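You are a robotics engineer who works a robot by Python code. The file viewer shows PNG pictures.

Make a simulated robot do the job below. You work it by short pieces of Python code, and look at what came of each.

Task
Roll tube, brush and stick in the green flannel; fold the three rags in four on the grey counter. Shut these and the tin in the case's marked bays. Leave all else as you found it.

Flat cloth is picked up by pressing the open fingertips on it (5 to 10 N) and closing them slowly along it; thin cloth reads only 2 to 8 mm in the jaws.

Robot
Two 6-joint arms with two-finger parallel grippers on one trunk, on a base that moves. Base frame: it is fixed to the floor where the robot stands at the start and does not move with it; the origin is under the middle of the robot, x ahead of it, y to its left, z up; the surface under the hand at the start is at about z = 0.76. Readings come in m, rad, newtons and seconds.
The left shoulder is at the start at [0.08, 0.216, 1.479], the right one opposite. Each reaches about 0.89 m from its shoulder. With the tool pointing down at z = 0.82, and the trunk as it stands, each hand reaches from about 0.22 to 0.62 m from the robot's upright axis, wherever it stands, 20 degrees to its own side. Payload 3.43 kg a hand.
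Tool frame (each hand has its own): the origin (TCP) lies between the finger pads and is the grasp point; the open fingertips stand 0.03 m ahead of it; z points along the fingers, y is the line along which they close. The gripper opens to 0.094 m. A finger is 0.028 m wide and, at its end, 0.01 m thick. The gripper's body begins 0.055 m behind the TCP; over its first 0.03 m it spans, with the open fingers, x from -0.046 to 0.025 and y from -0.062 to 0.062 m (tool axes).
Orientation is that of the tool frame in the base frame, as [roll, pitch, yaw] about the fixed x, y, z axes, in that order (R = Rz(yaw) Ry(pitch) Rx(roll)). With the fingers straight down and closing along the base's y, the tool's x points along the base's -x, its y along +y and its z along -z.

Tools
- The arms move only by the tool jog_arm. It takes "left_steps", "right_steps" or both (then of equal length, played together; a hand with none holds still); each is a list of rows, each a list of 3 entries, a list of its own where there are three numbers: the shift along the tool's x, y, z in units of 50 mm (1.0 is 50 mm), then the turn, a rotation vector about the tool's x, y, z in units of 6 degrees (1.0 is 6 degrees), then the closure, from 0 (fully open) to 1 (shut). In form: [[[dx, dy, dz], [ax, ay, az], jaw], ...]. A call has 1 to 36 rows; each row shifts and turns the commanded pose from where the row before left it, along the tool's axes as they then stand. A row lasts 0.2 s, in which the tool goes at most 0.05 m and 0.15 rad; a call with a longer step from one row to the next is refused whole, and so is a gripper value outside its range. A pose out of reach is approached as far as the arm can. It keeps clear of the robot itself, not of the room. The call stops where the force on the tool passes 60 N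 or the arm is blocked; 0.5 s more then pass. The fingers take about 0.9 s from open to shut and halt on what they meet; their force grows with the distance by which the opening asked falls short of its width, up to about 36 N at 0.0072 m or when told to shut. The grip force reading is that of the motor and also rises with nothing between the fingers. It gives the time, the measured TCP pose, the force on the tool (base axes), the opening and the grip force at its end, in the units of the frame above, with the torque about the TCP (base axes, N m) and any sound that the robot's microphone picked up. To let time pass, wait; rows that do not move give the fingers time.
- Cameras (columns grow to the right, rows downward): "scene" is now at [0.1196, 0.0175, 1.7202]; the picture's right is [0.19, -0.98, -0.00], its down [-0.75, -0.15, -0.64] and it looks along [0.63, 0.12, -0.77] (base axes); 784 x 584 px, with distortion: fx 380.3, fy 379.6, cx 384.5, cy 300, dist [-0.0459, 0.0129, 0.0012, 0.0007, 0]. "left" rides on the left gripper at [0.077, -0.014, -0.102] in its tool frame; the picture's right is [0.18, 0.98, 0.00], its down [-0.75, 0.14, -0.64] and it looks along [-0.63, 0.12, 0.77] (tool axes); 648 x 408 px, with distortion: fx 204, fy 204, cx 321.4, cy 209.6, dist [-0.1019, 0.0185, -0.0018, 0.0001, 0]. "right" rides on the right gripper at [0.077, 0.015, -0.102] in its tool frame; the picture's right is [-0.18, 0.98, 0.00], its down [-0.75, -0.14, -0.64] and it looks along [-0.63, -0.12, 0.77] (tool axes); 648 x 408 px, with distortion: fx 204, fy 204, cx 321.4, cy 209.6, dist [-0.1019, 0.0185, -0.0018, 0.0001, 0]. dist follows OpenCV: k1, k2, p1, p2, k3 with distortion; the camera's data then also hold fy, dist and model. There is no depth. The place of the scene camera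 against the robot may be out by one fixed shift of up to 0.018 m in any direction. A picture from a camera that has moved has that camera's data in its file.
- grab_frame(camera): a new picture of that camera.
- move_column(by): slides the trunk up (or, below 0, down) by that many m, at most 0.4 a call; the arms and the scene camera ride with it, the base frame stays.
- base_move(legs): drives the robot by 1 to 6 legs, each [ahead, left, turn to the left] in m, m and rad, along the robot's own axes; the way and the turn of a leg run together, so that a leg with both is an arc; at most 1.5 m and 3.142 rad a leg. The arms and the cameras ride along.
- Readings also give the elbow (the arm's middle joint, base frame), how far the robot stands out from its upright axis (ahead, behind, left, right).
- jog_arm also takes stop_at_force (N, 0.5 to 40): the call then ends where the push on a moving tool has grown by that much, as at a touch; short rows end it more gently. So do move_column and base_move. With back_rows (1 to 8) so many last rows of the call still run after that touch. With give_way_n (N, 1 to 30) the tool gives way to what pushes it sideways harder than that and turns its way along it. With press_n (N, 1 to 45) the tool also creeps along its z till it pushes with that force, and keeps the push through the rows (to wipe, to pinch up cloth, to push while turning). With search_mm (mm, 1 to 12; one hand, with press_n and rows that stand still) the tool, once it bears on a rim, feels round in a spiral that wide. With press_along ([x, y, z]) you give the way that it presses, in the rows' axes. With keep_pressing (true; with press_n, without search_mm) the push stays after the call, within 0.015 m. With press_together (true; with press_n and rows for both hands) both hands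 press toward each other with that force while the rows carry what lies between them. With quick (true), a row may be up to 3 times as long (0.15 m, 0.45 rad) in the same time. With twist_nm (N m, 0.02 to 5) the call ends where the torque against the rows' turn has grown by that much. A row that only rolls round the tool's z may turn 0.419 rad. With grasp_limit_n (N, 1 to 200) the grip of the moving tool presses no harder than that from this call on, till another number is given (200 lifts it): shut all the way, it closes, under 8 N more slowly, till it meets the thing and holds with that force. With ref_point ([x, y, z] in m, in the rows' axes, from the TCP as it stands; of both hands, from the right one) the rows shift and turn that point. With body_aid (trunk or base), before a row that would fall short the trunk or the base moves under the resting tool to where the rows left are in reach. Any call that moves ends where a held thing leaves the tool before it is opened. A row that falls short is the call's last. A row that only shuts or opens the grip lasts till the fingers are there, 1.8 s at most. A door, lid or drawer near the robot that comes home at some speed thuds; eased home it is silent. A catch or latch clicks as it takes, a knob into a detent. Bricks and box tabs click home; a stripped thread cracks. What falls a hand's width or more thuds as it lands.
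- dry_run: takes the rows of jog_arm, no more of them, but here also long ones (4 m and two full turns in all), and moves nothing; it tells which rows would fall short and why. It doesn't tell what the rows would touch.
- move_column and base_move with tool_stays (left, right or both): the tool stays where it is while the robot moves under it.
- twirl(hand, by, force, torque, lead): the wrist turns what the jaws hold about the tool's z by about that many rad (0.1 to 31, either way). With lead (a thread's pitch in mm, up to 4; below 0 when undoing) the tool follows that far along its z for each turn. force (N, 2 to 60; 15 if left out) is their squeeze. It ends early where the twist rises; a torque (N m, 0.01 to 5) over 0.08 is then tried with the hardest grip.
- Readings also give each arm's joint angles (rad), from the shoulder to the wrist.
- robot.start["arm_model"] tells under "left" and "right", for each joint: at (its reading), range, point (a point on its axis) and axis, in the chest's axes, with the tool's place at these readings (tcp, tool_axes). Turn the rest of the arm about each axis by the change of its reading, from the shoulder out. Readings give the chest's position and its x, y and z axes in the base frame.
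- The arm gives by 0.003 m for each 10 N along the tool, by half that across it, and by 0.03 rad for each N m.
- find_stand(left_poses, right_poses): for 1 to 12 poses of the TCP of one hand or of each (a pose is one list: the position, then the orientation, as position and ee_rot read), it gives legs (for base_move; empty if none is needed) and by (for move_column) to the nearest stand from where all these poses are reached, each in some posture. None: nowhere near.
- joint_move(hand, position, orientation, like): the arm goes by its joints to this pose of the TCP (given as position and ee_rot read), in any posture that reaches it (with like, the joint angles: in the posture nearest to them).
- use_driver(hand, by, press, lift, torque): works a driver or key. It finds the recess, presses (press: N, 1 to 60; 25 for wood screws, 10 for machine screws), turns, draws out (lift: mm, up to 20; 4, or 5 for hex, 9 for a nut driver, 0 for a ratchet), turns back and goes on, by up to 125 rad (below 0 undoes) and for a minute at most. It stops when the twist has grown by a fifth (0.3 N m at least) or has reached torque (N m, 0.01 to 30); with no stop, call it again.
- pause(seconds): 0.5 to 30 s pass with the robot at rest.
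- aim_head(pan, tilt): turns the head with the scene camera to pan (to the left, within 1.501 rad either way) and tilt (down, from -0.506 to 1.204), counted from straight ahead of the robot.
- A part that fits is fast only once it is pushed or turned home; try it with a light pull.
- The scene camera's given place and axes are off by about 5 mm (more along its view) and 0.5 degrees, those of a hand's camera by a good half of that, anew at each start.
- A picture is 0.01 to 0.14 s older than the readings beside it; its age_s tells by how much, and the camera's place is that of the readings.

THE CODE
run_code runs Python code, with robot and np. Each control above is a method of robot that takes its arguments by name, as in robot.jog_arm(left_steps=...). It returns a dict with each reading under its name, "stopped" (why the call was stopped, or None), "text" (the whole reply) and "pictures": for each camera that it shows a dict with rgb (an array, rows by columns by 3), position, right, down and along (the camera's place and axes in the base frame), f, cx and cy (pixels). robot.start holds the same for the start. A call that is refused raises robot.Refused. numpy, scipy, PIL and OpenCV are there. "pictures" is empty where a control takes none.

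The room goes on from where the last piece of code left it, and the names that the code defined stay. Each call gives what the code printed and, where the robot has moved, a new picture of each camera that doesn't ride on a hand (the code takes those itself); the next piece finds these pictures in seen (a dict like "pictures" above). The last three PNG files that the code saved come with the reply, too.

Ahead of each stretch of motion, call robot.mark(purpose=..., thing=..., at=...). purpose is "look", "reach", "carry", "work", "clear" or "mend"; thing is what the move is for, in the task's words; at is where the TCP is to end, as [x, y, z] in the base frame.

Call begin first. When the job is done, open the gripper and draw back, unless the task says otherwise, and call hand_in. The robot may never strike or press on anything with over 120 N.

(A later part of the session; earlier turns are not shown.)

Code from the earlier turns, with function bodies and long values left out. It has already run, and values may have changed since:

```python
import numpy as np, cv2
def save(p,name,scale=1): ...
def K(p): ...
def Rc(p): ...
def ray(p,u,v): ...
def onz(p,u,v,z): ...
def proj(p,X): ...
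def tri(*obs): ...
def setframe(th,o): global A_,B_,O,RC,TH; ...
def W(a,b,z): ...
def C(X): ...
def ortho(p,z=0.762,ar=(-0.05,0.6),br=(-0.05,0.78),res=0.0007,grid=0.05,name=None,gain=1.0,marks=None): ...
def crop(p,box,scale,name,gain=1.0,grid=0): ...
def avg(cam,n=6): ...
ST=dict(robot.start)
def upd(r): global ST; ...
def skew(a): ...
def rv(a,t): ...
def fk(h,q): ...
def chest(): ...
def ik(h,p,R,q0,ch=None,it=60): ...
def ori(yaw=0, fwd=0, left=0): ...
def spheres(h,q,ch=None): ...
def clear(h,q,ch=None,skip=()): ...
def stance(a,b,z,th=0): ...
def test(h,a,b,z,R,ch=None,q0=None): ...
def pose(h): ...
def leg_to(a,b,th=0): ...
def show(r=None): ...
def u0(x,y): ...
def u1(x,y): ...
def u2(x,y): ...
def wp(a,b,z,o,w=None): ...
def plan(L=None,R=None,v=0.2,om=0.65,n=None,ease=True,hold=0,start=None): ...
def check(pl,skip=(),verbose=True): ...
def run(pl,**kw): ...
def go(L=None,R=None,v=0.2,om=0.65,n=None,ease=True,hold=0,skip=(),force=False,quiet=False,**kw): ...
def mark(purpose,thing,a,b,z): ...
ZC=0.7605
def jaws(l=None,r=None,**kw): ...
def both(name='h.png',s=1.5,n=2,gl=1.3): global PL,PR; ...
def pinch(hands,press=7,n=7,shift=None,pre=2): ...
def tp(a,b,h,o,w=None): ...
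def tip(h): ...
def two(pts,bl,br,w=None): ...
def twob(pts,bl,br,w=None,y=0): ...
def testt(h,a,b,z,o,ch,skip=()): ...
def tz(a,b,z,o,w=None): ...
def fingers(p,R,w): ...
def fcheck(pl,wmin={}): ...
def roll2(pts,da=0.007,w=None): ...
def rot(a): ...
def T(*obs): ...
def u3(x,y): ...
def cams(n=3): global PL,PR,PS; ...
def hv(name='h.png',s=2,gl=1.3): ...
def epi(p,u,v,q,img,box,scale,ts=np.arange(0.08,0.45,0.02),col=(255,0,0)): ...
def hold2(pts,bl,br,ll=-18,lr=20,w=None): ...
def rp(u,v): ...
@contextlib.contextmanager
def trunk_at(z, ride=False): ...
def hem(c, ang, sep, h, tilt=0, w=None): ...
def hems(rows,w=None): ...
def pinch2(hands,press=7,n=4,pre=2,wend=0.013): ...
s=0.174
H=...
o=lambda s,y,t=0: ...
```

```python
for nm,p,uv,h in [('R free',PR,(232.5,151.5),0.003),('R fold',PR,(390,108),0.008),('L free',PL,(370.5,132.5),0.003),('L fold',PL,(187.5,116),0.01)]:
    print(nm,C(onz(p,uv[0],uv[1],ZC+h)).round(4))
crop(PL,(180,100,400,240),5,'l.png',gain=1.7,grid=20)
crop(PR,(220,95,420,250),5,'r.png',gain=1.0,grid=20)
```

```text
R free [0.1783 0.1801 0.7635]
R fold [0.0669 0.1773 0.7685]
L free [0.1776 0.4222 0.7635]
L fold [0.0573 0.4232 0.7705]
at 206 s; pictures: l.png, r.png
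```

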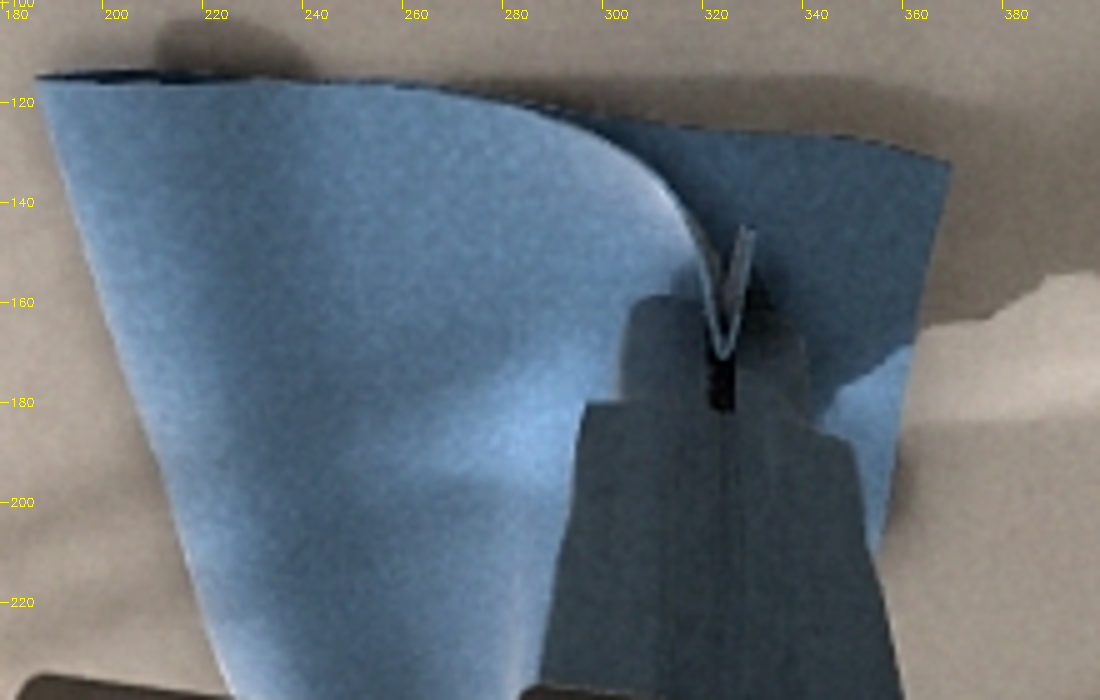

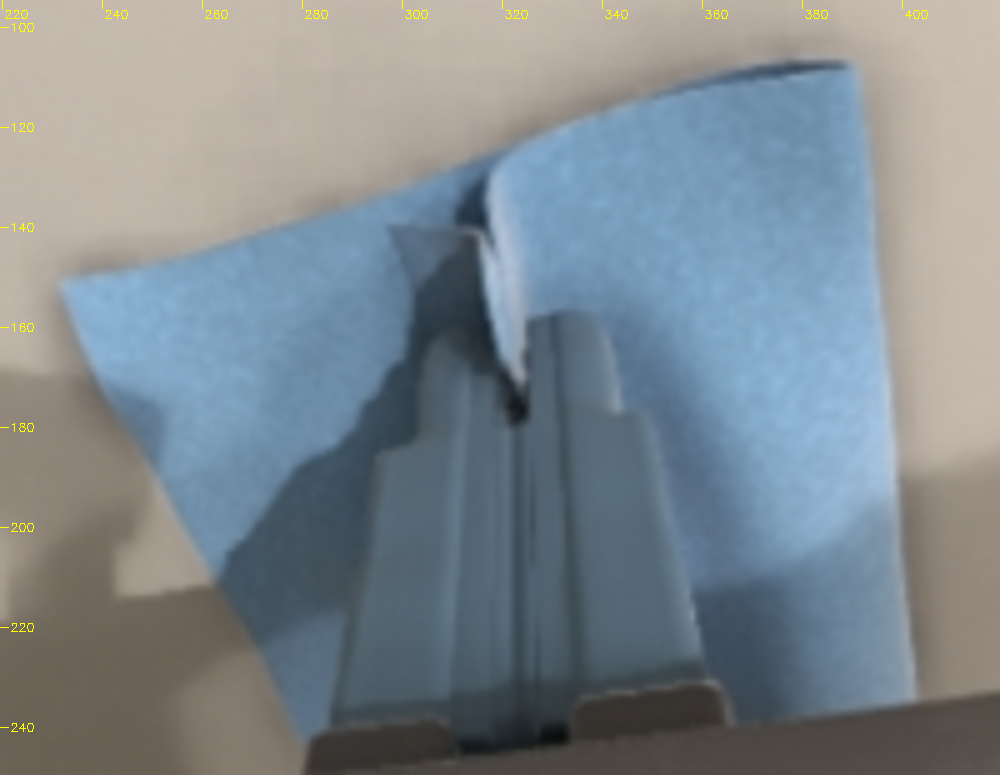

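```python
mark('clear','blue rag',0.15,0.30,ZC+0.10)
go(L=[tp(0.160,0.388,0.011,o(-1,-4),0.036),tp(0.160,0.392,0.03,o(-1,-4),0.045),tp(0.135,0.42,0.07,(-90,8,-5),0.045)],
   R=[tp(0.134,0.214,0.011,o(1,-4),0.036),tp(0.134,0.21,0.03,o(1,-4),0.045),tp(0.12,0.18,0.07,(90,8,5),0.045)],n=9,skip=('counter',),hold=1,quiet=True)
print(tip('left'),tip('right'))
cams(4); hv()
ortho(PS,z=0.763,ar=(-0.04,0.29),br=(0.15,0.53),res=0.00035,name='o_s.png',gain=1.5)
```

```text
[0.1352 0.4206 0.069 ] [0.1197 0.1805 0.0699]
at 208 s; pictures: scene, h.png, o_s.png
```

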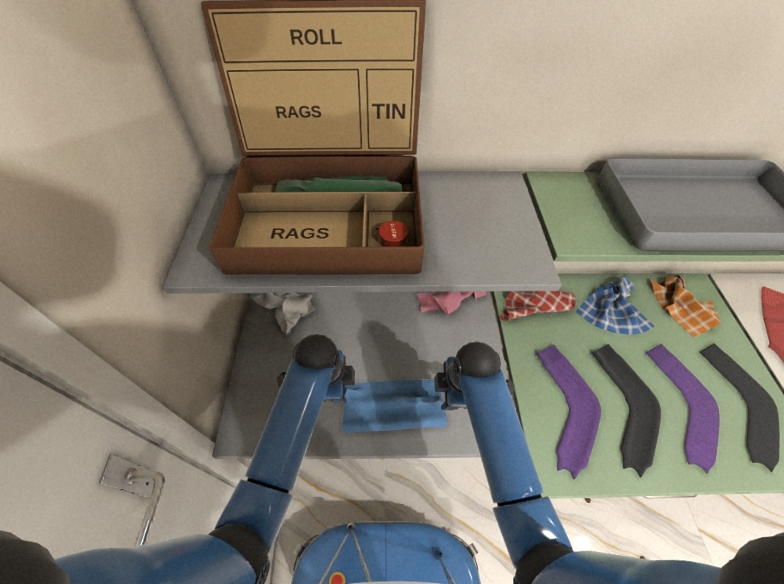

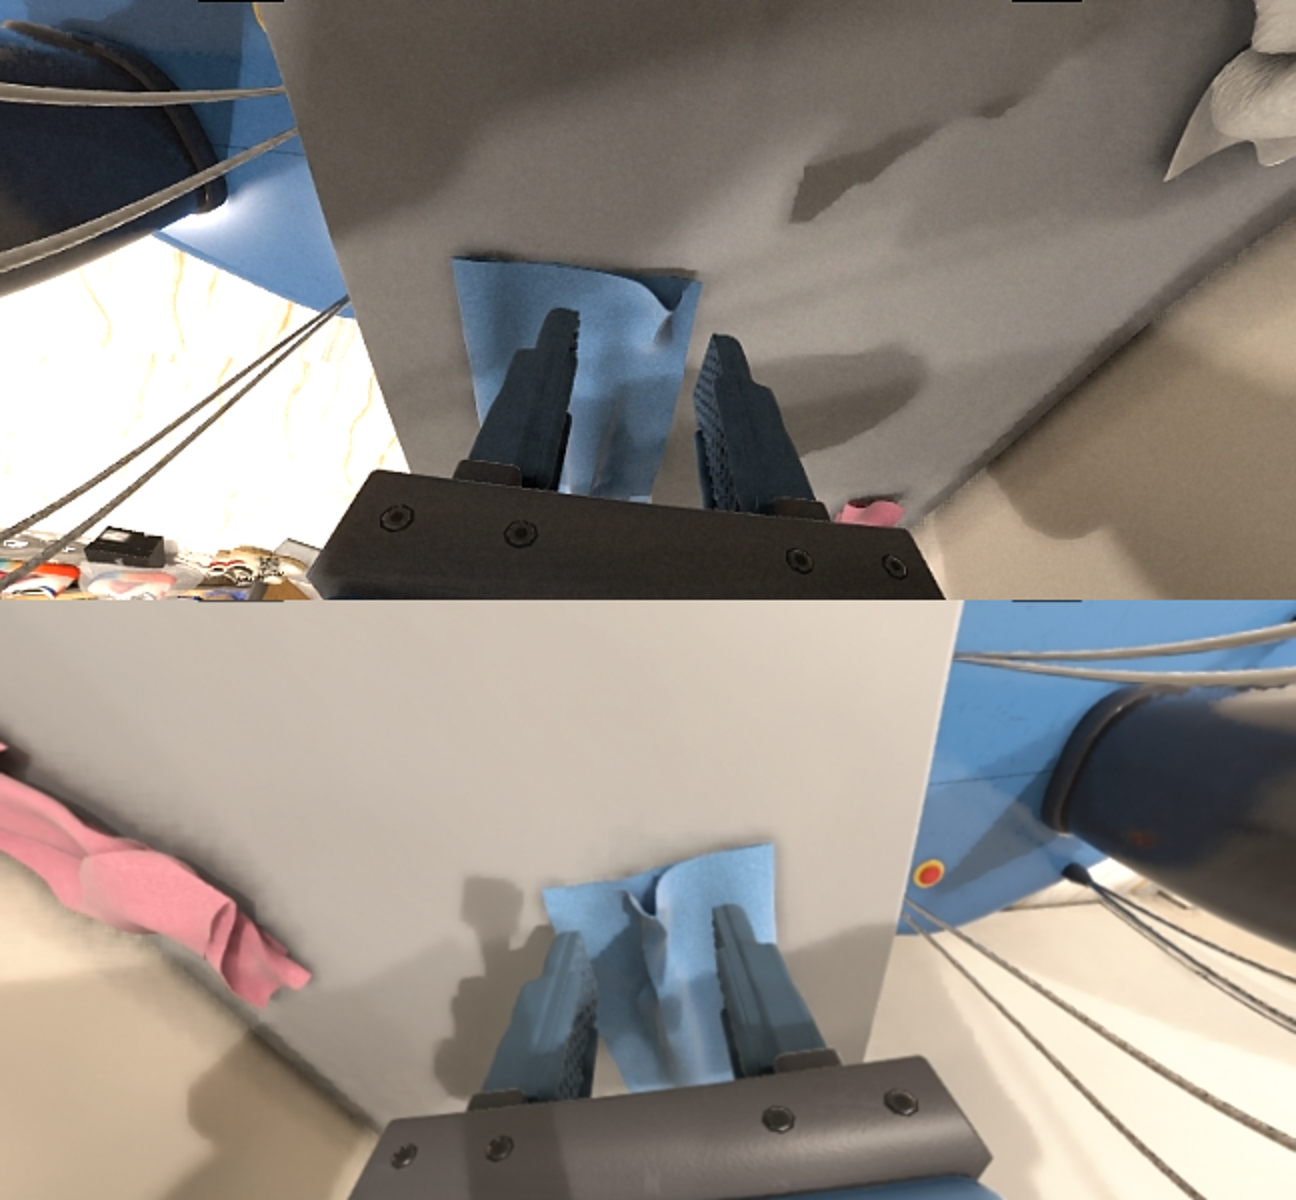

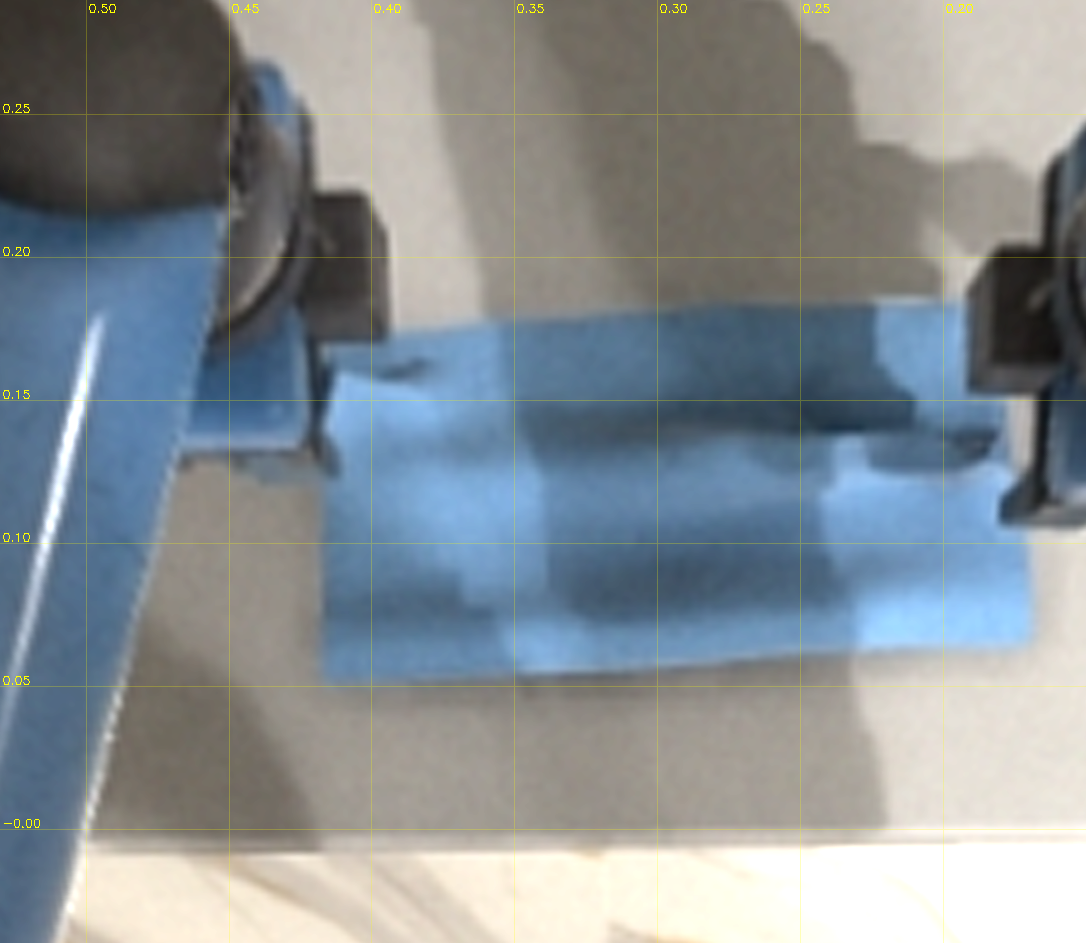

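```python
cams(8)
crop(PL,(280,115,380,215),9,'l.png',gain=1.7,grid=20)
crop(PR,(262,112,402,252),7,'r.png',gain=1.0,grid=20)
```

```text
at 208 s; pictures: l.png, r.png
```

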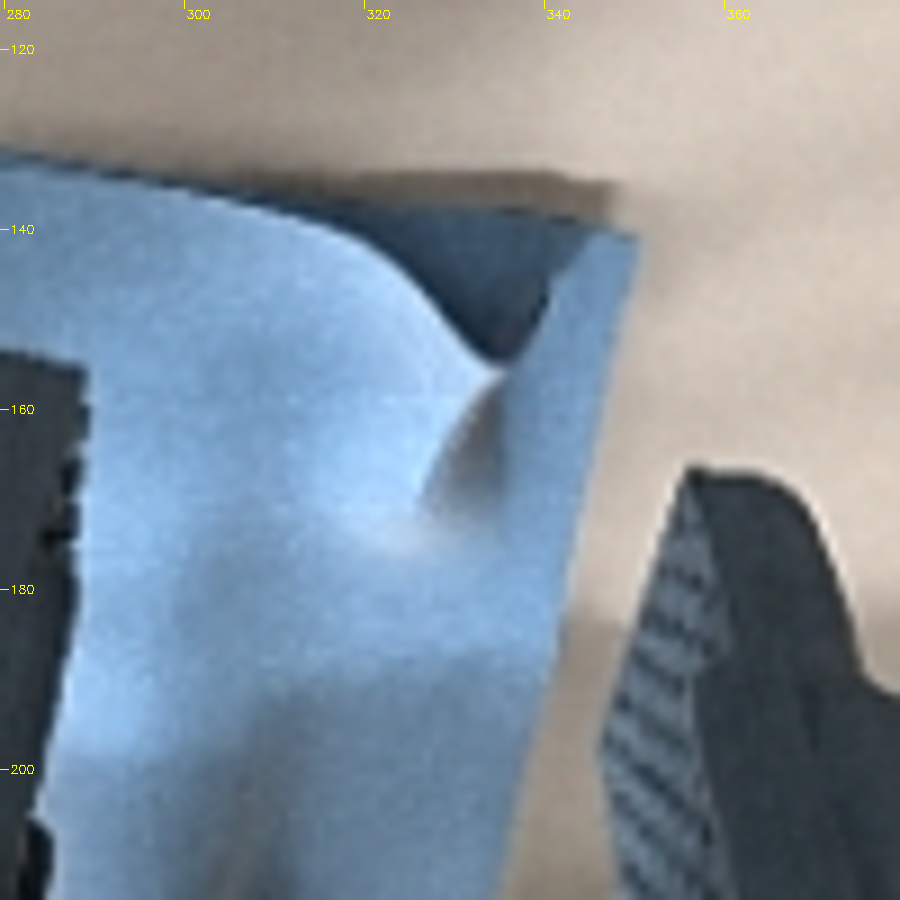

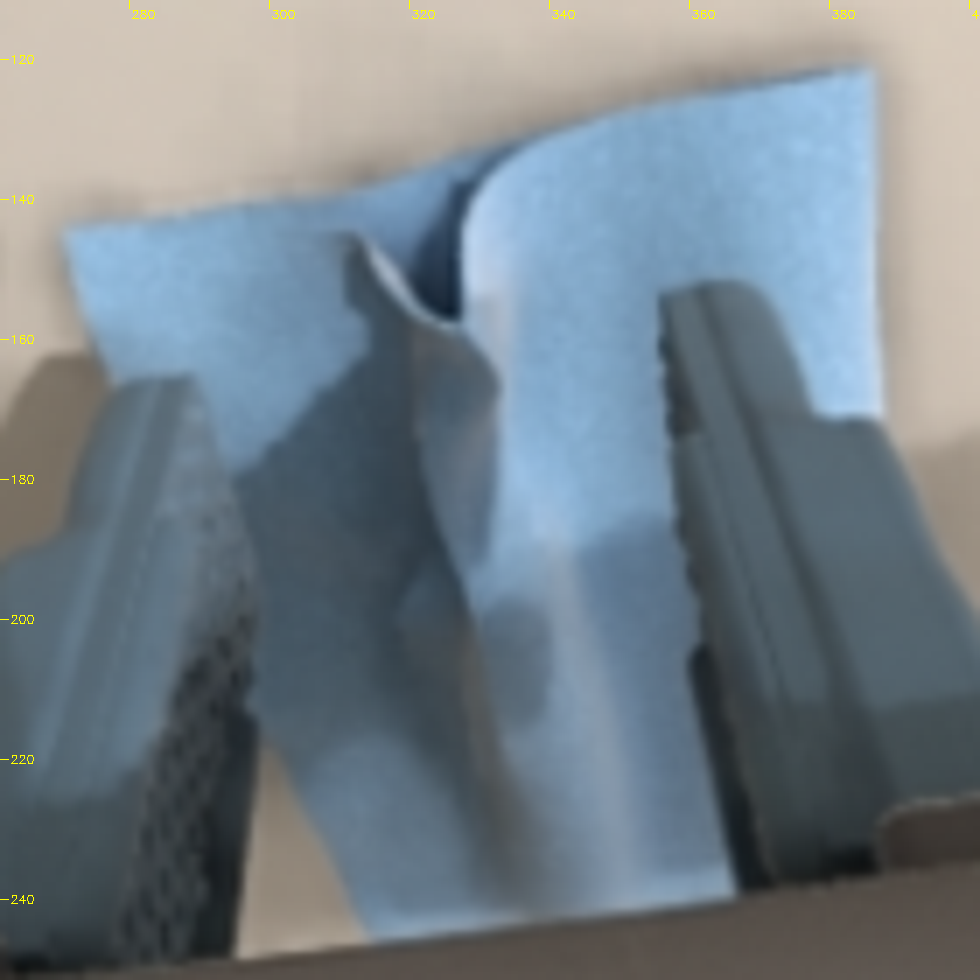

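```python
for nm,p,uv,h in [('R free',PR,(271,144.5),0.003),('R fold',PR,(386.5,121.5),0.008),('L free',PL,(350.5,141),0.003),('L fold',PL,(226,129),0.008)]:
    print(nm,C(onz(p,uv[0],uv[1],ZC+h)).round(4))
print(robot.start['arm_model']['left']['range'])
def reach(h,a,b,ztip,o,q0=None):
    X=tz(a,b,ztip,o)
    pl=plan(**{('L' if h=='left' else 'R'):[X]},n=12)
    return pl
with trunk_at(1.505):
    for yaw in (0,-90):
        for zt in (1.15,1.25,1.30,1.34):
            out=[]
            for tilt in (0,10,20,30,40,50):
                try: out.append((tilt,testt('left',0.30,0.46,zt,(yaw,tilt,0),stance(-0.327,0.316,1.505))))
                except Exception as e: out.append(str(e)); break
            print(yaw,zt,out)
```

```text
R free [0.1826 0.1799 0.7635]
R fold [0.0663 0.1705 0.7685]
L free [0.1741 0.4203 0.7635]
L fold [0.0553 0.4199 0.7685]
[[-1.8675, 1.8675], [-1.15192, 2.16421], [0.0, 0.0], [0.03491, 2.56563], [-2.86234, 2.86234], [-2.00713, 2.00713], [-3.00197, 3.00197]]
0 1.15 [(0, ('NO 0.037', (0.051, 'cam-cfront'), [-0.13, 0.7, 1.42, -0.0, -2.01, 0.13])), (10, ('NO 0.006', (0.045, 'cam-cfront'), [-0.14, 0.59, 1.61, -0.03, -2.01, 0.13])), (20, ('ok ', (0.029, 'body-cfront'), [-0.15, 0.48, 1.76, -0.05, -1.9, 0.13])), (30, ('ok ', (0.014, 'body-cfront'), [-0.17, 0.37, 1.88, -0.08, -1.74, 0.13])), (40, ('ok ', (0.002, 'body-cfront'), [-0.18, 0.26, 1.97, -0.11, -1.54, 0.14])), (50, ('ok ', (-0.009, 'body-cfront'), [-0.19, 0.15, 2.02, -0.15, -1.31, 0.16]))]
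0 1.25 [(0, ('NO 0.115', (0.101, 'body-lid'), [-0.13, 0.86, 1.5, -0.0, -2.01, 0.13])), (10, ('NO 0.085', (0.123, 'upper-lwall'), [-0.14, 0.76, 1.68, -0.03, -2.01, 0.12])), (20, ('NO 0.046', (0.123, 'upper-lwall'), [-0.15, 0.66, 1.84, -0.06, -2.01, 0.11])), (30, ('ok ', (0.113, 'body-cfront'), [-0.17, 0.55, 1.97, -0.09, -2.0, 0.11])), (40, ('ok ', (0.099, 'cam-cfront'), [-0.18, 0.44, 2.08, -0.12, -1.83, 0.11])), (50, ('ok ', (0.084, 'cam-cfront'), [-0.19, 0.32, 2.16, -0.15, -1.62, 0.12]))]
0 1.3 [(0, ('NO 0.151', (0.093, 'body-lid'), [-0.13, 0.97, 1.51, -0.0, -2.01, 0.13])), (10, ('NO 0.124', (0.123, 'upper-lwall'), [-0.14, 0.87, 1.69, -0.04, -2.01, 0.11])), (20, ('NO 0.086', (0.123, 'upper-lwall'), [-0.15, 0.77, 1.85, -0.07, -2.01, 0.1])), (30, ('NO 0.040', (0.123, 'upper-lwall'), [-0.17, 0.66, 1.99, -0.1, -2.01, 0.09])), (40, ('ok ', (0.123, 'upper-lwall'), [-0.18, 0.55, 2.1, -0.12, -1.96, 0.09])), (50, ('ok ', (0.122, 'cam-cfront'), [-0.19, 0.44, 2.19, -0.15, -1.76, 0.1]))]
0 1.34 [(0, ('NO 0.176', (0.09, 'body-lid'), [-0.13, 1.06, 1.49, -0.0, -2.01, 0.13])), (10, ('NO 0.152', (0.12, 'body-lid'), [-0.14, 0.96, 1.69, -0.04, -2.01, 0.11])), (20, ('NO 0.116', (0.123, 'upper-lwall'), [-0.15, 0.86, 1.85, -0.08, -2.01, 0.09])), (30, ('NO 0.071', (0.123, 'upper-lwall'), [-0.17, 0.76, 1.99, -0.1, -2.01, 0.08])), (40, ('NO 0.018', (0.123, 'upper-lwall'), [-0.18, 0.65, 2.11, -0.13, -2.01, 0.08])), (50, ('ok ', (0.123, 'upper-lwall'), [-0.19, 0.54, 2.21, -0.15, -1.88, 0.08]))]
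-90 1.15 [(0, ('NO 0.037', (0.04, 'body-cfront'), [-0.13, 0.7, 1.42, -0.0, -2.01, -1.44])), (10, ('NO 0.006', (0.021, 'body-cfront'), [-0.14, 0.59, 1.61, -0.03, -2.01, -1.44])), (20, ('ok ', (0.008, 'body-cfront'), [-0.15, 0.48, 1.76, -0.05, -1.9, -1.45])), (30, ('ok ', (0.0, 'body-cfront'), [-0.17, 0.37, 1.88, -0.08, -1.74, -1.44])), (40, ('ok ', (0.005, 'body-cfront'), [-0.18, 0.26, 1.97, -0.11, -1.54, -1.43])), (50, ('ok ', (-0.007, 'body-cfront'), [-0.19, 0.15, 2.02, -0.15, -1.31, -1.41]))]
-90 1.25 [(0, ('NO 0.115', (0.085, 'body-lid'), [-0.13, 0.86, 1.5, -0.0, -2.01, -1.44])), (10, ('NO 0.085', (0.116, 'body-lid'), [-0.14, 0.76, 1.68, -0.03, -2.01, -1.45])), (20, ('NO 0.046', (0.112, 'body-cfront'), [-0.15, 0.66, 1.84, -0.06, -2.01, -1.46])), (30, ('ok ', (0.094, 'body-cfront'), [-0.17, 0.55, 1.97, -0.09, -2.0, -1.47])), (40, ('ok ', (0.08, 'body-cfront'), [-0.18, 0.44, 2.08, -0.12, -1.83, -1.46])), (50, ('ok ', (0.065, 'body-cfront'), [-0.19, 0.32, 2.16, -0.15, -1.62, -1.45]))]
-90 1.3 [(0, ('NO 0.151', (0.077, 'body-lid'), [-0.13, 0.97, 1.51, -0.0, -2.01, -1.44])), (10, ('NO 0.124', (0.109, 'body-lid'), [-0.14, 0.87, 1.69, -0.04, -2.01, -1.46])), (20, ('NO 0.086', (0.123, 'upper-lwall'), [-0.15, 0.77, 1.85, -0.07, -2.01, -1.47])), (30, ('NO 0.040', (0.123, 'upper-lwall'), [-0.17, 0.66, 1.99, -0.1, -2.01, -1.48])), (40, ('ok ', (0.123, 'upper-lwall'), [-0.18, 0.55, 2.1, -0.12, -1.96, -1.48])), (50, ('ok ', (0.112, 'body-cfront'), [-0.19, 0.44, 2.19, -0.15, -1.76, -1.48]))]
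-90 1.34 [(0, ('NO 0.176', (0.077, 'body-lid'), [-0.13, 1.06, 1.49, -0.0, -2.01, -1.44])), (10, ('NO 0.152', (0.109, 'body-lid'), [-0.14, 0.96, 1.69, -0.04, -2.01, -1.46])), (20, ('NO 0.116', (0.123, 'upper-lwall'), [-0.15, 0.86, 1.85, -0.08, -2.01, -1.48])), (30, ('NO 0.071', (0.123, 'upper-lwall'), [-0.17, 0.76, 1.99, -0.1, -2.01, -1.49])), (40, ('NO 0.018', (0.123, 'upper-lwall'), [-0.18, 0.65, 2.11, -0.13, -2.01, -1.5])), (50, ('ok ', (0.123, 'upper-lwall'), [-0.19, 0.54, 2.21, -0.15, -1.88, -1.49]))]
at 208 s; pictures: none, as the robot has not moved
```

```python
for zt in (1.43,1.505):
    for b in (0.30,0.42,0.5):
        out=[]
        for tilt in (20,30,40,50,60):
            r_=testt('left',-0.025,b,ZC-0.005,(-90,tilt,0),stance(-0.327,0.316,zt),skip=('counter',))
            out.append((tilt,r_[0],r_[2]))
        print(zt,b,out)
```

```text
1.43 0.3 [(20, 'ok ', [-1.02, -0.2, 1.59, -0.32, -1.23, -0.47]), (30, 'ok ', [-1.15, -0.23, 1.56, -0.52, -1.16, -0.26]), (40, 'ok ', [-1.27, -0.23, 1.49, -0.74, -1.14, -0.02]), (50, 'ok ', [-1.39, -0.21, 1.37, -0.96, -1.18, 0.22]), (60, 'ok ', [-1.49, -0.16, 1.2, -1.14, -1.25, 0.44])]
1.43 0.42 [(20, 'ok ', [-0.67, -0.44, 1.77, -0.24, -1.07, -0.82]), (30, 'ok ', [-0.82, -0.49, 1.74, -0.47, -0.93, -0.53]), (40, 'ok ', [-1.0, -0.51, 1.67, -0.76, -0.9, -0.16]), (50, 'ok ', [-1.21, -0.5, 1.56, -1.03, -0.99, 0.21]), (60, 'ok ', [-1.4, -0.45, 1.4, -1.21, -1.15, 0.5])]
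1.43 0.5 [(20, 'ok ', [-0.22, -0.53, 1.82, -0.09, -0.96, -1.31]), (30, 'ok ', [-0.29, -0.6, 1.79, -0.23, -0.7, -1.14]), (40, 'ok ', [-0.42, -0.64, 1.72, -0.57, -0.5, -0.73]), (50, 'ok ', [-0.64, -0.64, 1.61, -1.2, -0.51, 0.03]), (60, 'ok ', [-1.03, -0.61, 1.45, -1.47, -0.84, 0.54])]
1.505 0.3 [(20, 'ok ', [-1.02, -0.11, 1.25, -0.36, -0.99, -0.38]), (30, 'ok ', [-1.15, -0.13, 1.21, -0.6, -0.94, -0.1]), (40, 'ok ', [-1.27, -0.11, 1.1, -0.85, -0.95, 0.2]), (50, 'ok ', [-1.39, -0.05, 0.91, -1.08, -1.02, 0.5]), (60, 'ok ', [-1.49, 0.09, 0.57, -1.29, -1.12, 0.83])]
1.505 0.42 [(20, 'ok ', [-0.67, -0.34, 1.45, -0.29, -0.85, -0.74]), (30, 'ok ', [-0.82, -0.38, 1.41, -0.57, -0.74, -0.38]), (40, 'ok ', [-1.0, -0.38, 1.31, -0.93, -0.74, 0.08]), (50, 'ok ', [-1.21, -0.34, 1.16, -1.2, -0.88, 0.49]), (60, 'ok ', [-1.4, -0.25, 0.92, -1.34, -1.07, 0.8])]
1.505 0.5 [(20, 'ok ', [-0.22, -0.43, 1.5, -0.11, -0.74, -1.28]), (30, 'ok ', [-0.29, -0.48, 1.46, -0.31, -0.5, -1.04]), (40, 'ok ', [-0.42, -0.5, 1.36, -0.91, -0.34, -0.37]), (50, 'ok ', [-0.64, -0.48, 1.22, -1.62, -0.48, 0.5]), (60, 'ok ', [-1.03, -0.41, 0.99, -1.69, -0.85, 0.88])]
at 208 s; pictures: none, as the robot has not moved
```

```python
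def pinch3(hands,press=7,n=5,pre=1,wend=0.016):
    kw={}
    for h in hands:
        w0=ST[h+'_gripper_width']; z=[0,0,0]
        kw[h+'_steps']=[[z,z,1-w0/0.094]]*pre+[[z,z,1-(w0+(wend-w0)*(i+1)/n)/0.094] for i in range(n)]+[[z,z,1.0]]*2
    r=robot.jog_arm(press_n=press,**kw); upd(r); show(r); return r
mark('reach','blue rag',0.104,0.2966,ZC+0.033)
go(L=[tp(0.118,0.36,0.065,(-45,4,-2),0.052),tp(0.105,0.302,0.04,(-2,0,0),0.054),tp(0.104,0.2966,0.018,(2.3,0,0),0.054),tp(0.104,0.2966,0.005,(2.3,0,0),0.054)],
   R=[tp(0.112,0.14,0.082,(80,10,4),0.045),tp(0.105,0.105,0.092,(66,12,2),0.045),tp(0.10,0.09,0.098,(58,14,1),0.045),tp(0.10,0.085,0.10,(55,15,0),0.045)],skip=('counter',))
cams(2); crop(PL,(130,60,520,260),3,'l0.png',gain=1.6,grid=20)
r=pinch3(('left',),press=8)
cams(3); crop(PL,(130,60,520,260),3,'l1.png',gain=1.6,grid=20)
```

```text
left rows 15 ikerr 0.0000@14 clear (0.059, 'fore-shelf', 0) dq 0.16 qend [-0.59  0.22  1.2  -0.   -1.42  0.63]
right rows 15 ikerr 0.0001@2 clear (0.073, 'fore-shelf', 0) dq 0.07 qend [ 0.06 -0.19  1.94  0.01 -1.49 -1.02]
arm-arm (0.079, 'body', 'body', 12)
t=212.2 stopped=None
 left C=[0.1042 0.2962 0.7959] w=0.0539 gf=0.0 F=[0.1 1.4 3.2]
 right C=[0.0918 0.0845 0.8888] w=0.0449 gf=0.0 F=[-1.   0.2 -3.2]
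 chest [-0.327  0.316  1.431]
 left joints allow a turn about the tool's z of: [3.491, -2.269]
 right joints allow a turn about the tool's z of: [4.014, -1.92]
t=216.2 stopped=None
 left C=[0.1043 0.2965 0.7918] w=0.0019 gf=35.7 F=[-0.5  2.6  8.5]
 right C=[0.0913 0.0847 0.8892] w=0.0449 gf=0.0 F=[ 0.4  0.1 -2.6]
 chest [-0.328  0.317  1.431]
 left joints allow a turn about the tool's z of: [3.491, -2.269]
at 216 s; pictures: scene, l0.png, l1.png
```

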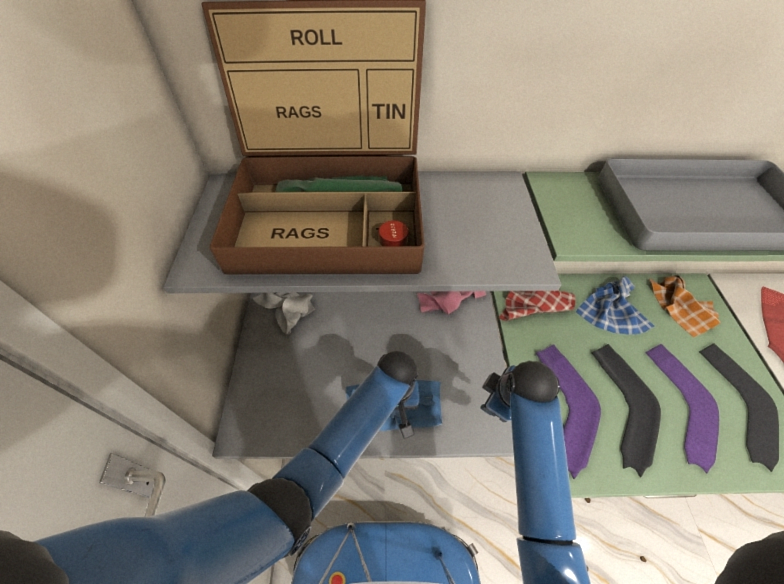

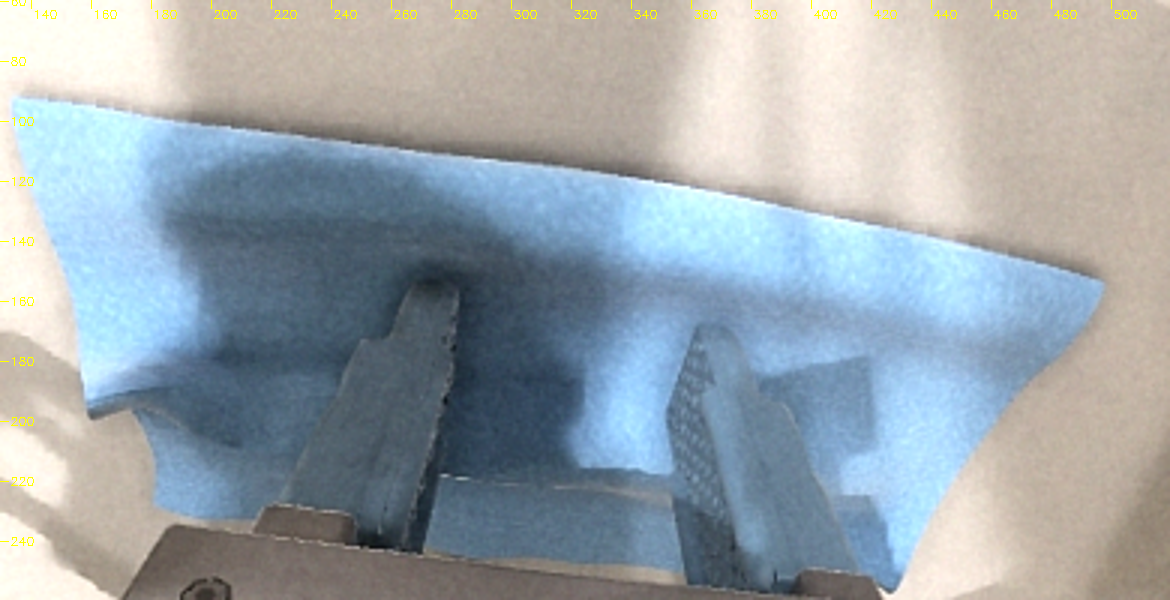

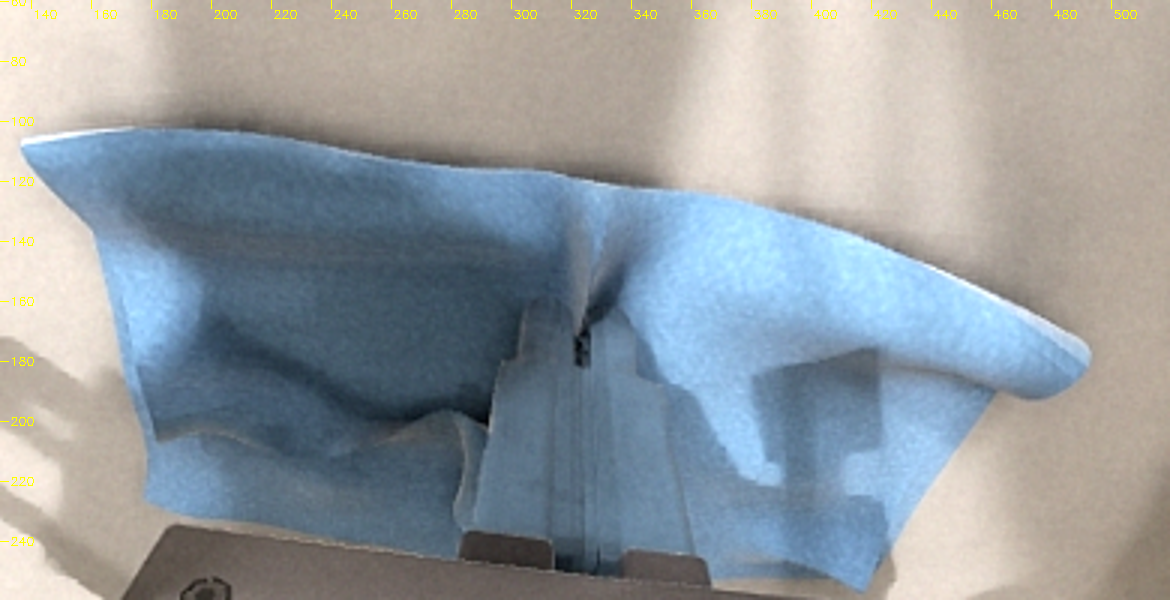

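```python
mark('mend','blue rag',0.075,0.2966,ZC+0.055)
z=[0,0,0]
r=robot.jog_arm(left_steps=[[z,z,1-w/0.094] for w in (0.018,0.03,0.042,0.054,0.054)],press_n=5); upd(r); show(r)
go(L=[tp(0.103,0.2966,0.02,(2.3,0,0),0.054),tp(0.075,0.2966,0.028,(2.3,0,0),0.054)],v=0.08,skip=('counter',),quiet=True)
cams(4); crop(PL,(130,60,520,260),3,'l1.png',gain=1.6,grid=20)
ortho(PL,z=0.765,ar=(0.0,0.22),br=(0.14,0.46),res=0.0003,name='o_l.png',gain=1.5,grid=0.02)
crop(PR,(300,60,560,260),4,'r.png',gain=1.1,grid=20)
```

```text
t=218.8 stopped=None
 left C=[0.1043 0.2959 0.7919] w=0.0535 gf=0.1 F=[0.8 0.2 5.6]
 right C=[0.0915 0.0844 0.889 ] w=0.0449 gf=0.0 F=[ 0.3  0.1 -2.6]
 chest [-0.328  0.316  1.431]
 left joints allow a turn about the tool's z of: [3.491, -2.269]
at 220 s; pictures: scene, l1.png, o_l.png, r.png
```

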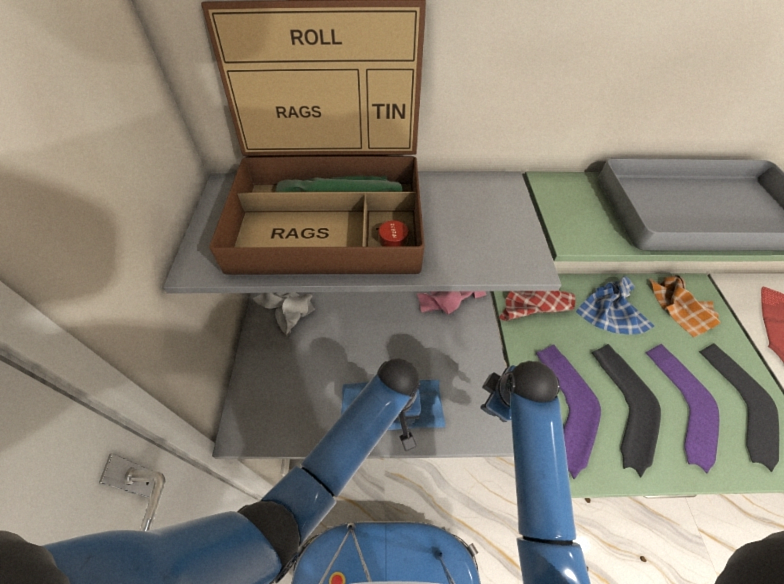

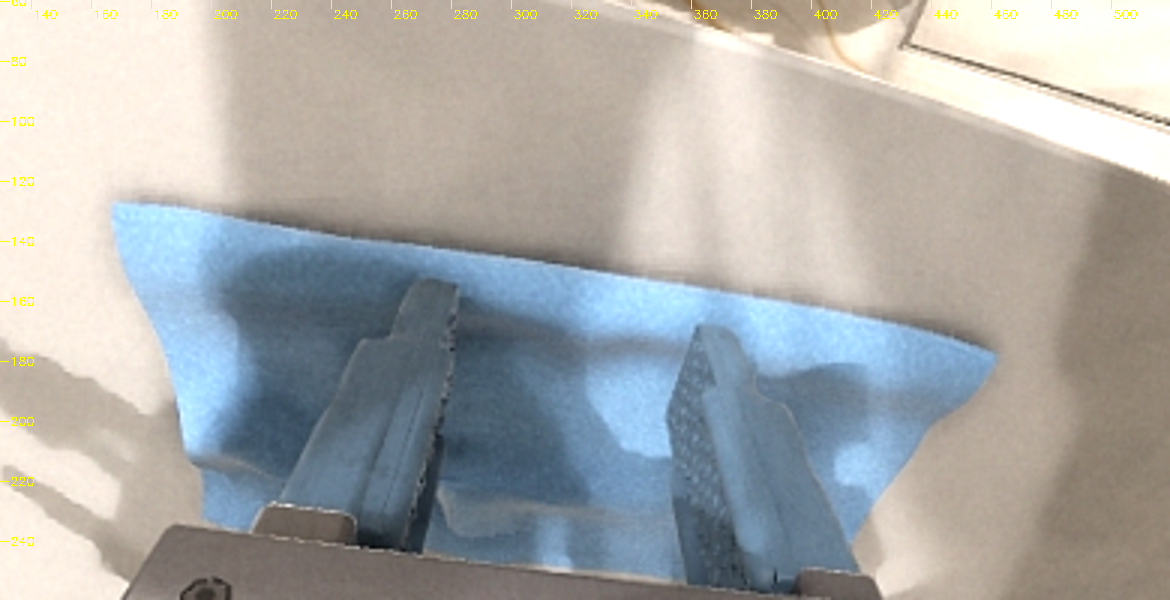

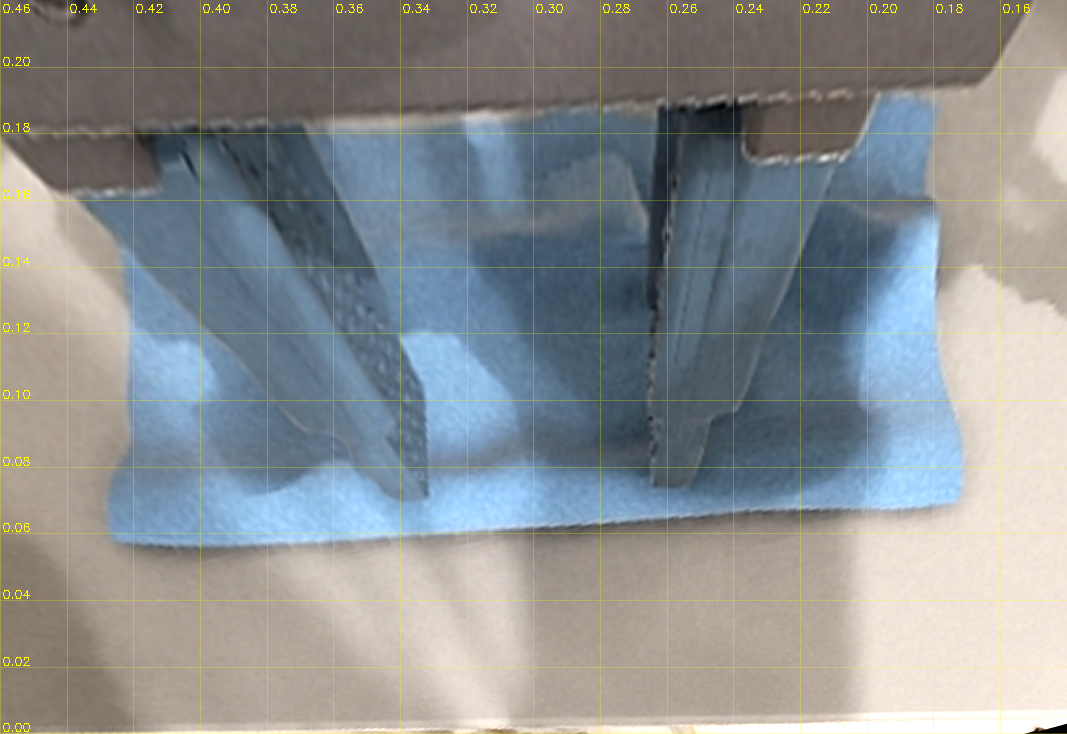

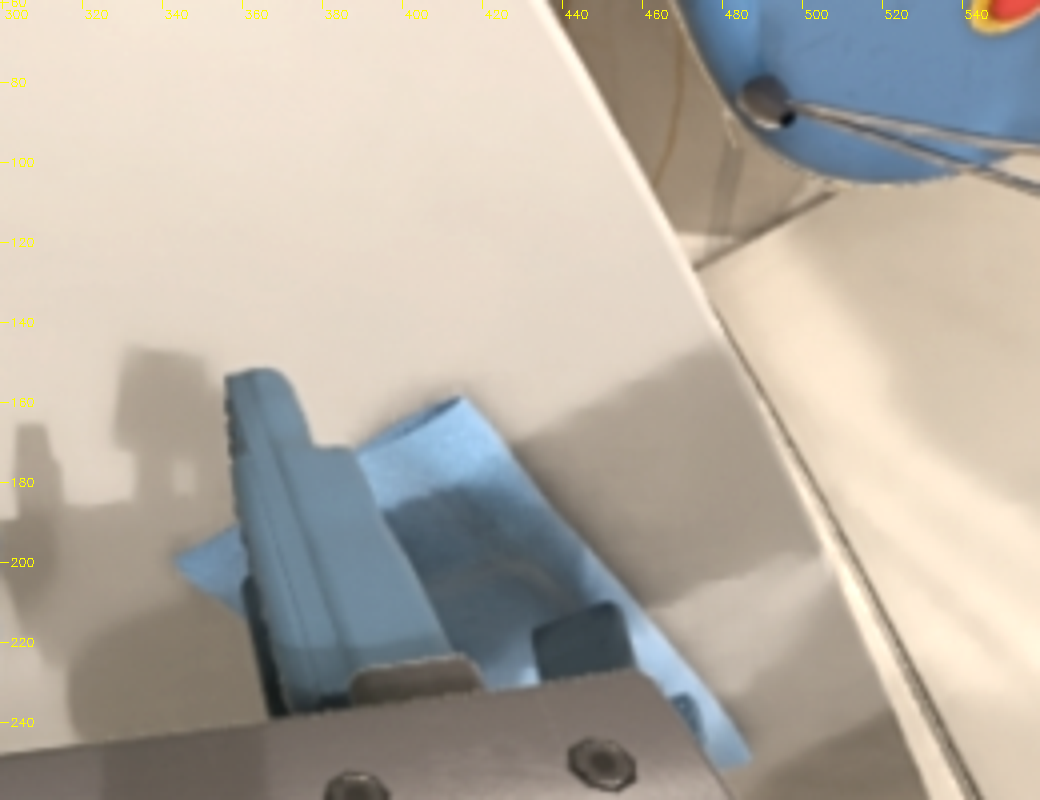

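```python
mark('reach','blue rag',0.065,0.2985,ZC+0.033)
go(L=[tp(0.067,0.298,0.018,(2.8,0,0),0.054),tp(0.065,0.2985,0.004,(2.8,0,0),0.054)],v=0.06,skip=('counter',),quiet=True)
r=pinch3(('left',),press=7)
cams(3); crop(PL,(130,60,520,260),3,'l1.png',gain=1.6,grid=20)
crop(PR,(300,100,540,260),5,'r.png',gain=1.1,grid=20)
```

```text
t=228.9 stopped=None
 left C=[0.0656 0.2984 0.7918] w=0.0089 gf=11.9 F=[-0.8  0.3  6.7]
 right C=[0.0914 0.0845 0.889 ] w=0.0449 gf=0.2 F=[-0.9  0.  -1.5]
 chest [-0.328  0.316  1.431]
 left joints allow a turn about the tool's z of: [3.665, -2.269]
at 229 s; pictures: scene, l1.png, r.png
```

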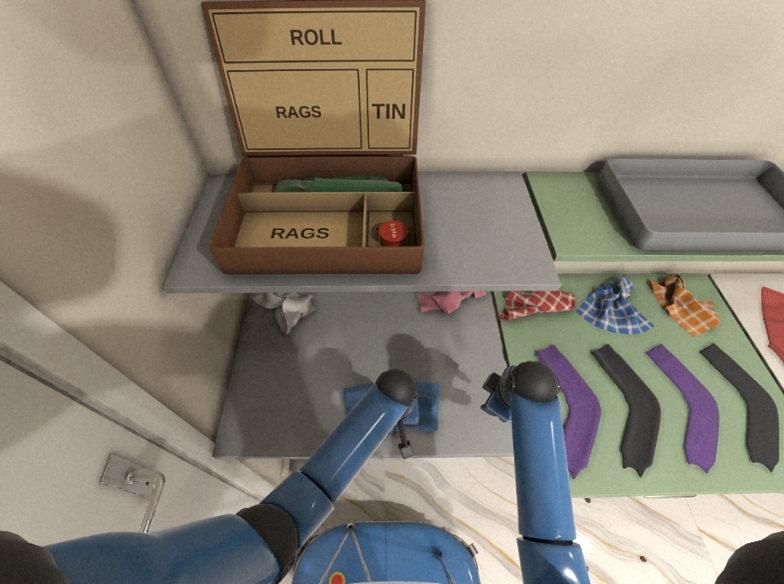

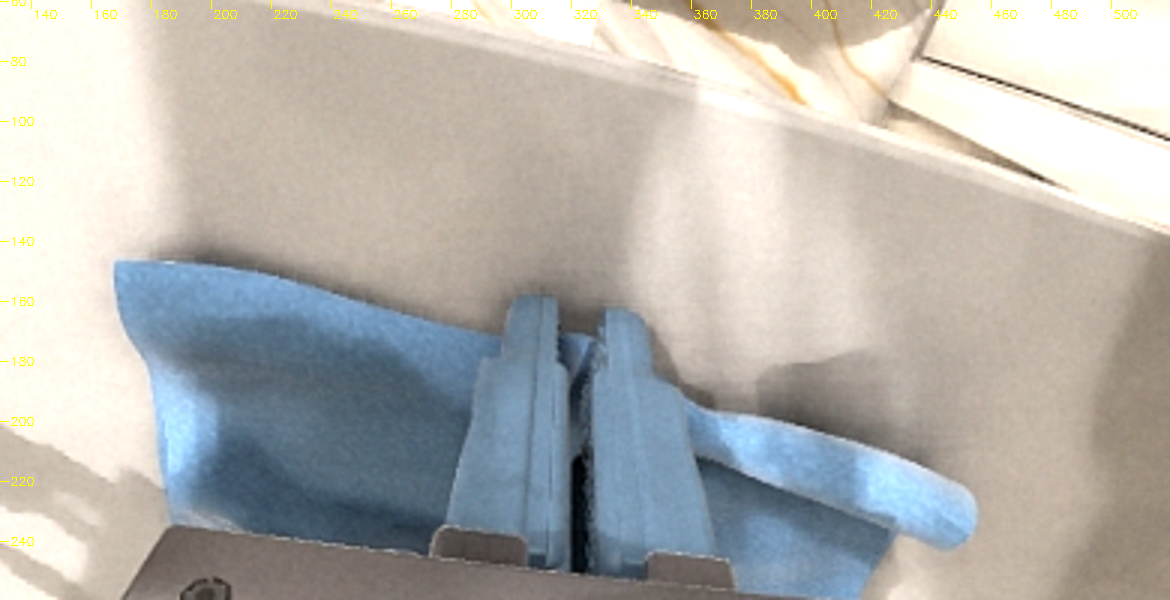

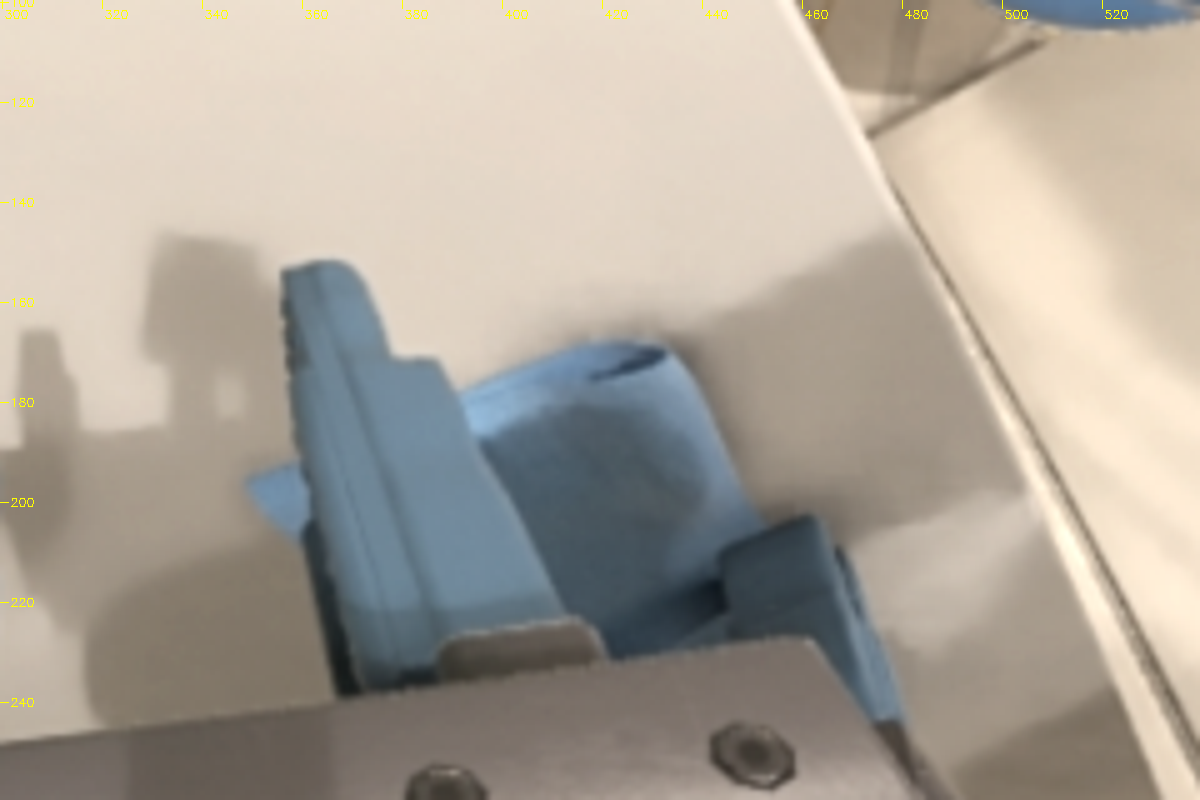

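```python
mark('work','blue rag',0.11,0.2985,ZC+0.15)
go(L=[tp(0.067,0.2985,0.02,(2.8,0,0),0.0),tp(0.085,0.2985,0.07,(2.8,0,0),0.0),tp(0.11,0.2985,0.118,(2.8,0,0),0.0)],v=0.08,skip=('counter',),hold=1)
cams(4); crop(PL,(170,20,480,260),4,'l1.png',gain=1.5,grid=20)
crop(PR,(300,100,600,330),4,'r.png',gain=1.1,grid=20)
crop(PS,(320,330,470,450),7,'s.png',gain=1.4,grid=20)
```

```text
left rows 10 ikerr 0.0000@9 clear (0.042, 'fore-shelf', 9) dq 0.06 qend [-0.58  0.2   1.58  0.   -1.78  0.63]
arm-arm (0.082, 'body', 'body', 4)
t=229.9 stopped=stopped in row 4 (left hand): the held thing left the tool; the commanded pose is now the measured one
 left C=[0.0746 0.299  0.8344] w=0.0000 gf=27.8 F=[-1.9  0.7  0.1]
 right C=[0.0919 0.0845 0.8889] w=0.0449 gf=0.1 F=[-0.9  0.  -1.5]
 chest [-0.327  0.316  1.431]
 left joints allow a turn about the tool's z of: [3.665, -2.269]
 stopped in row 4 (left hand): the held thing left the tool; the commanded pose is now the measured one
at 230 s; pictures: scene, l1.png, r.png, s.png
```

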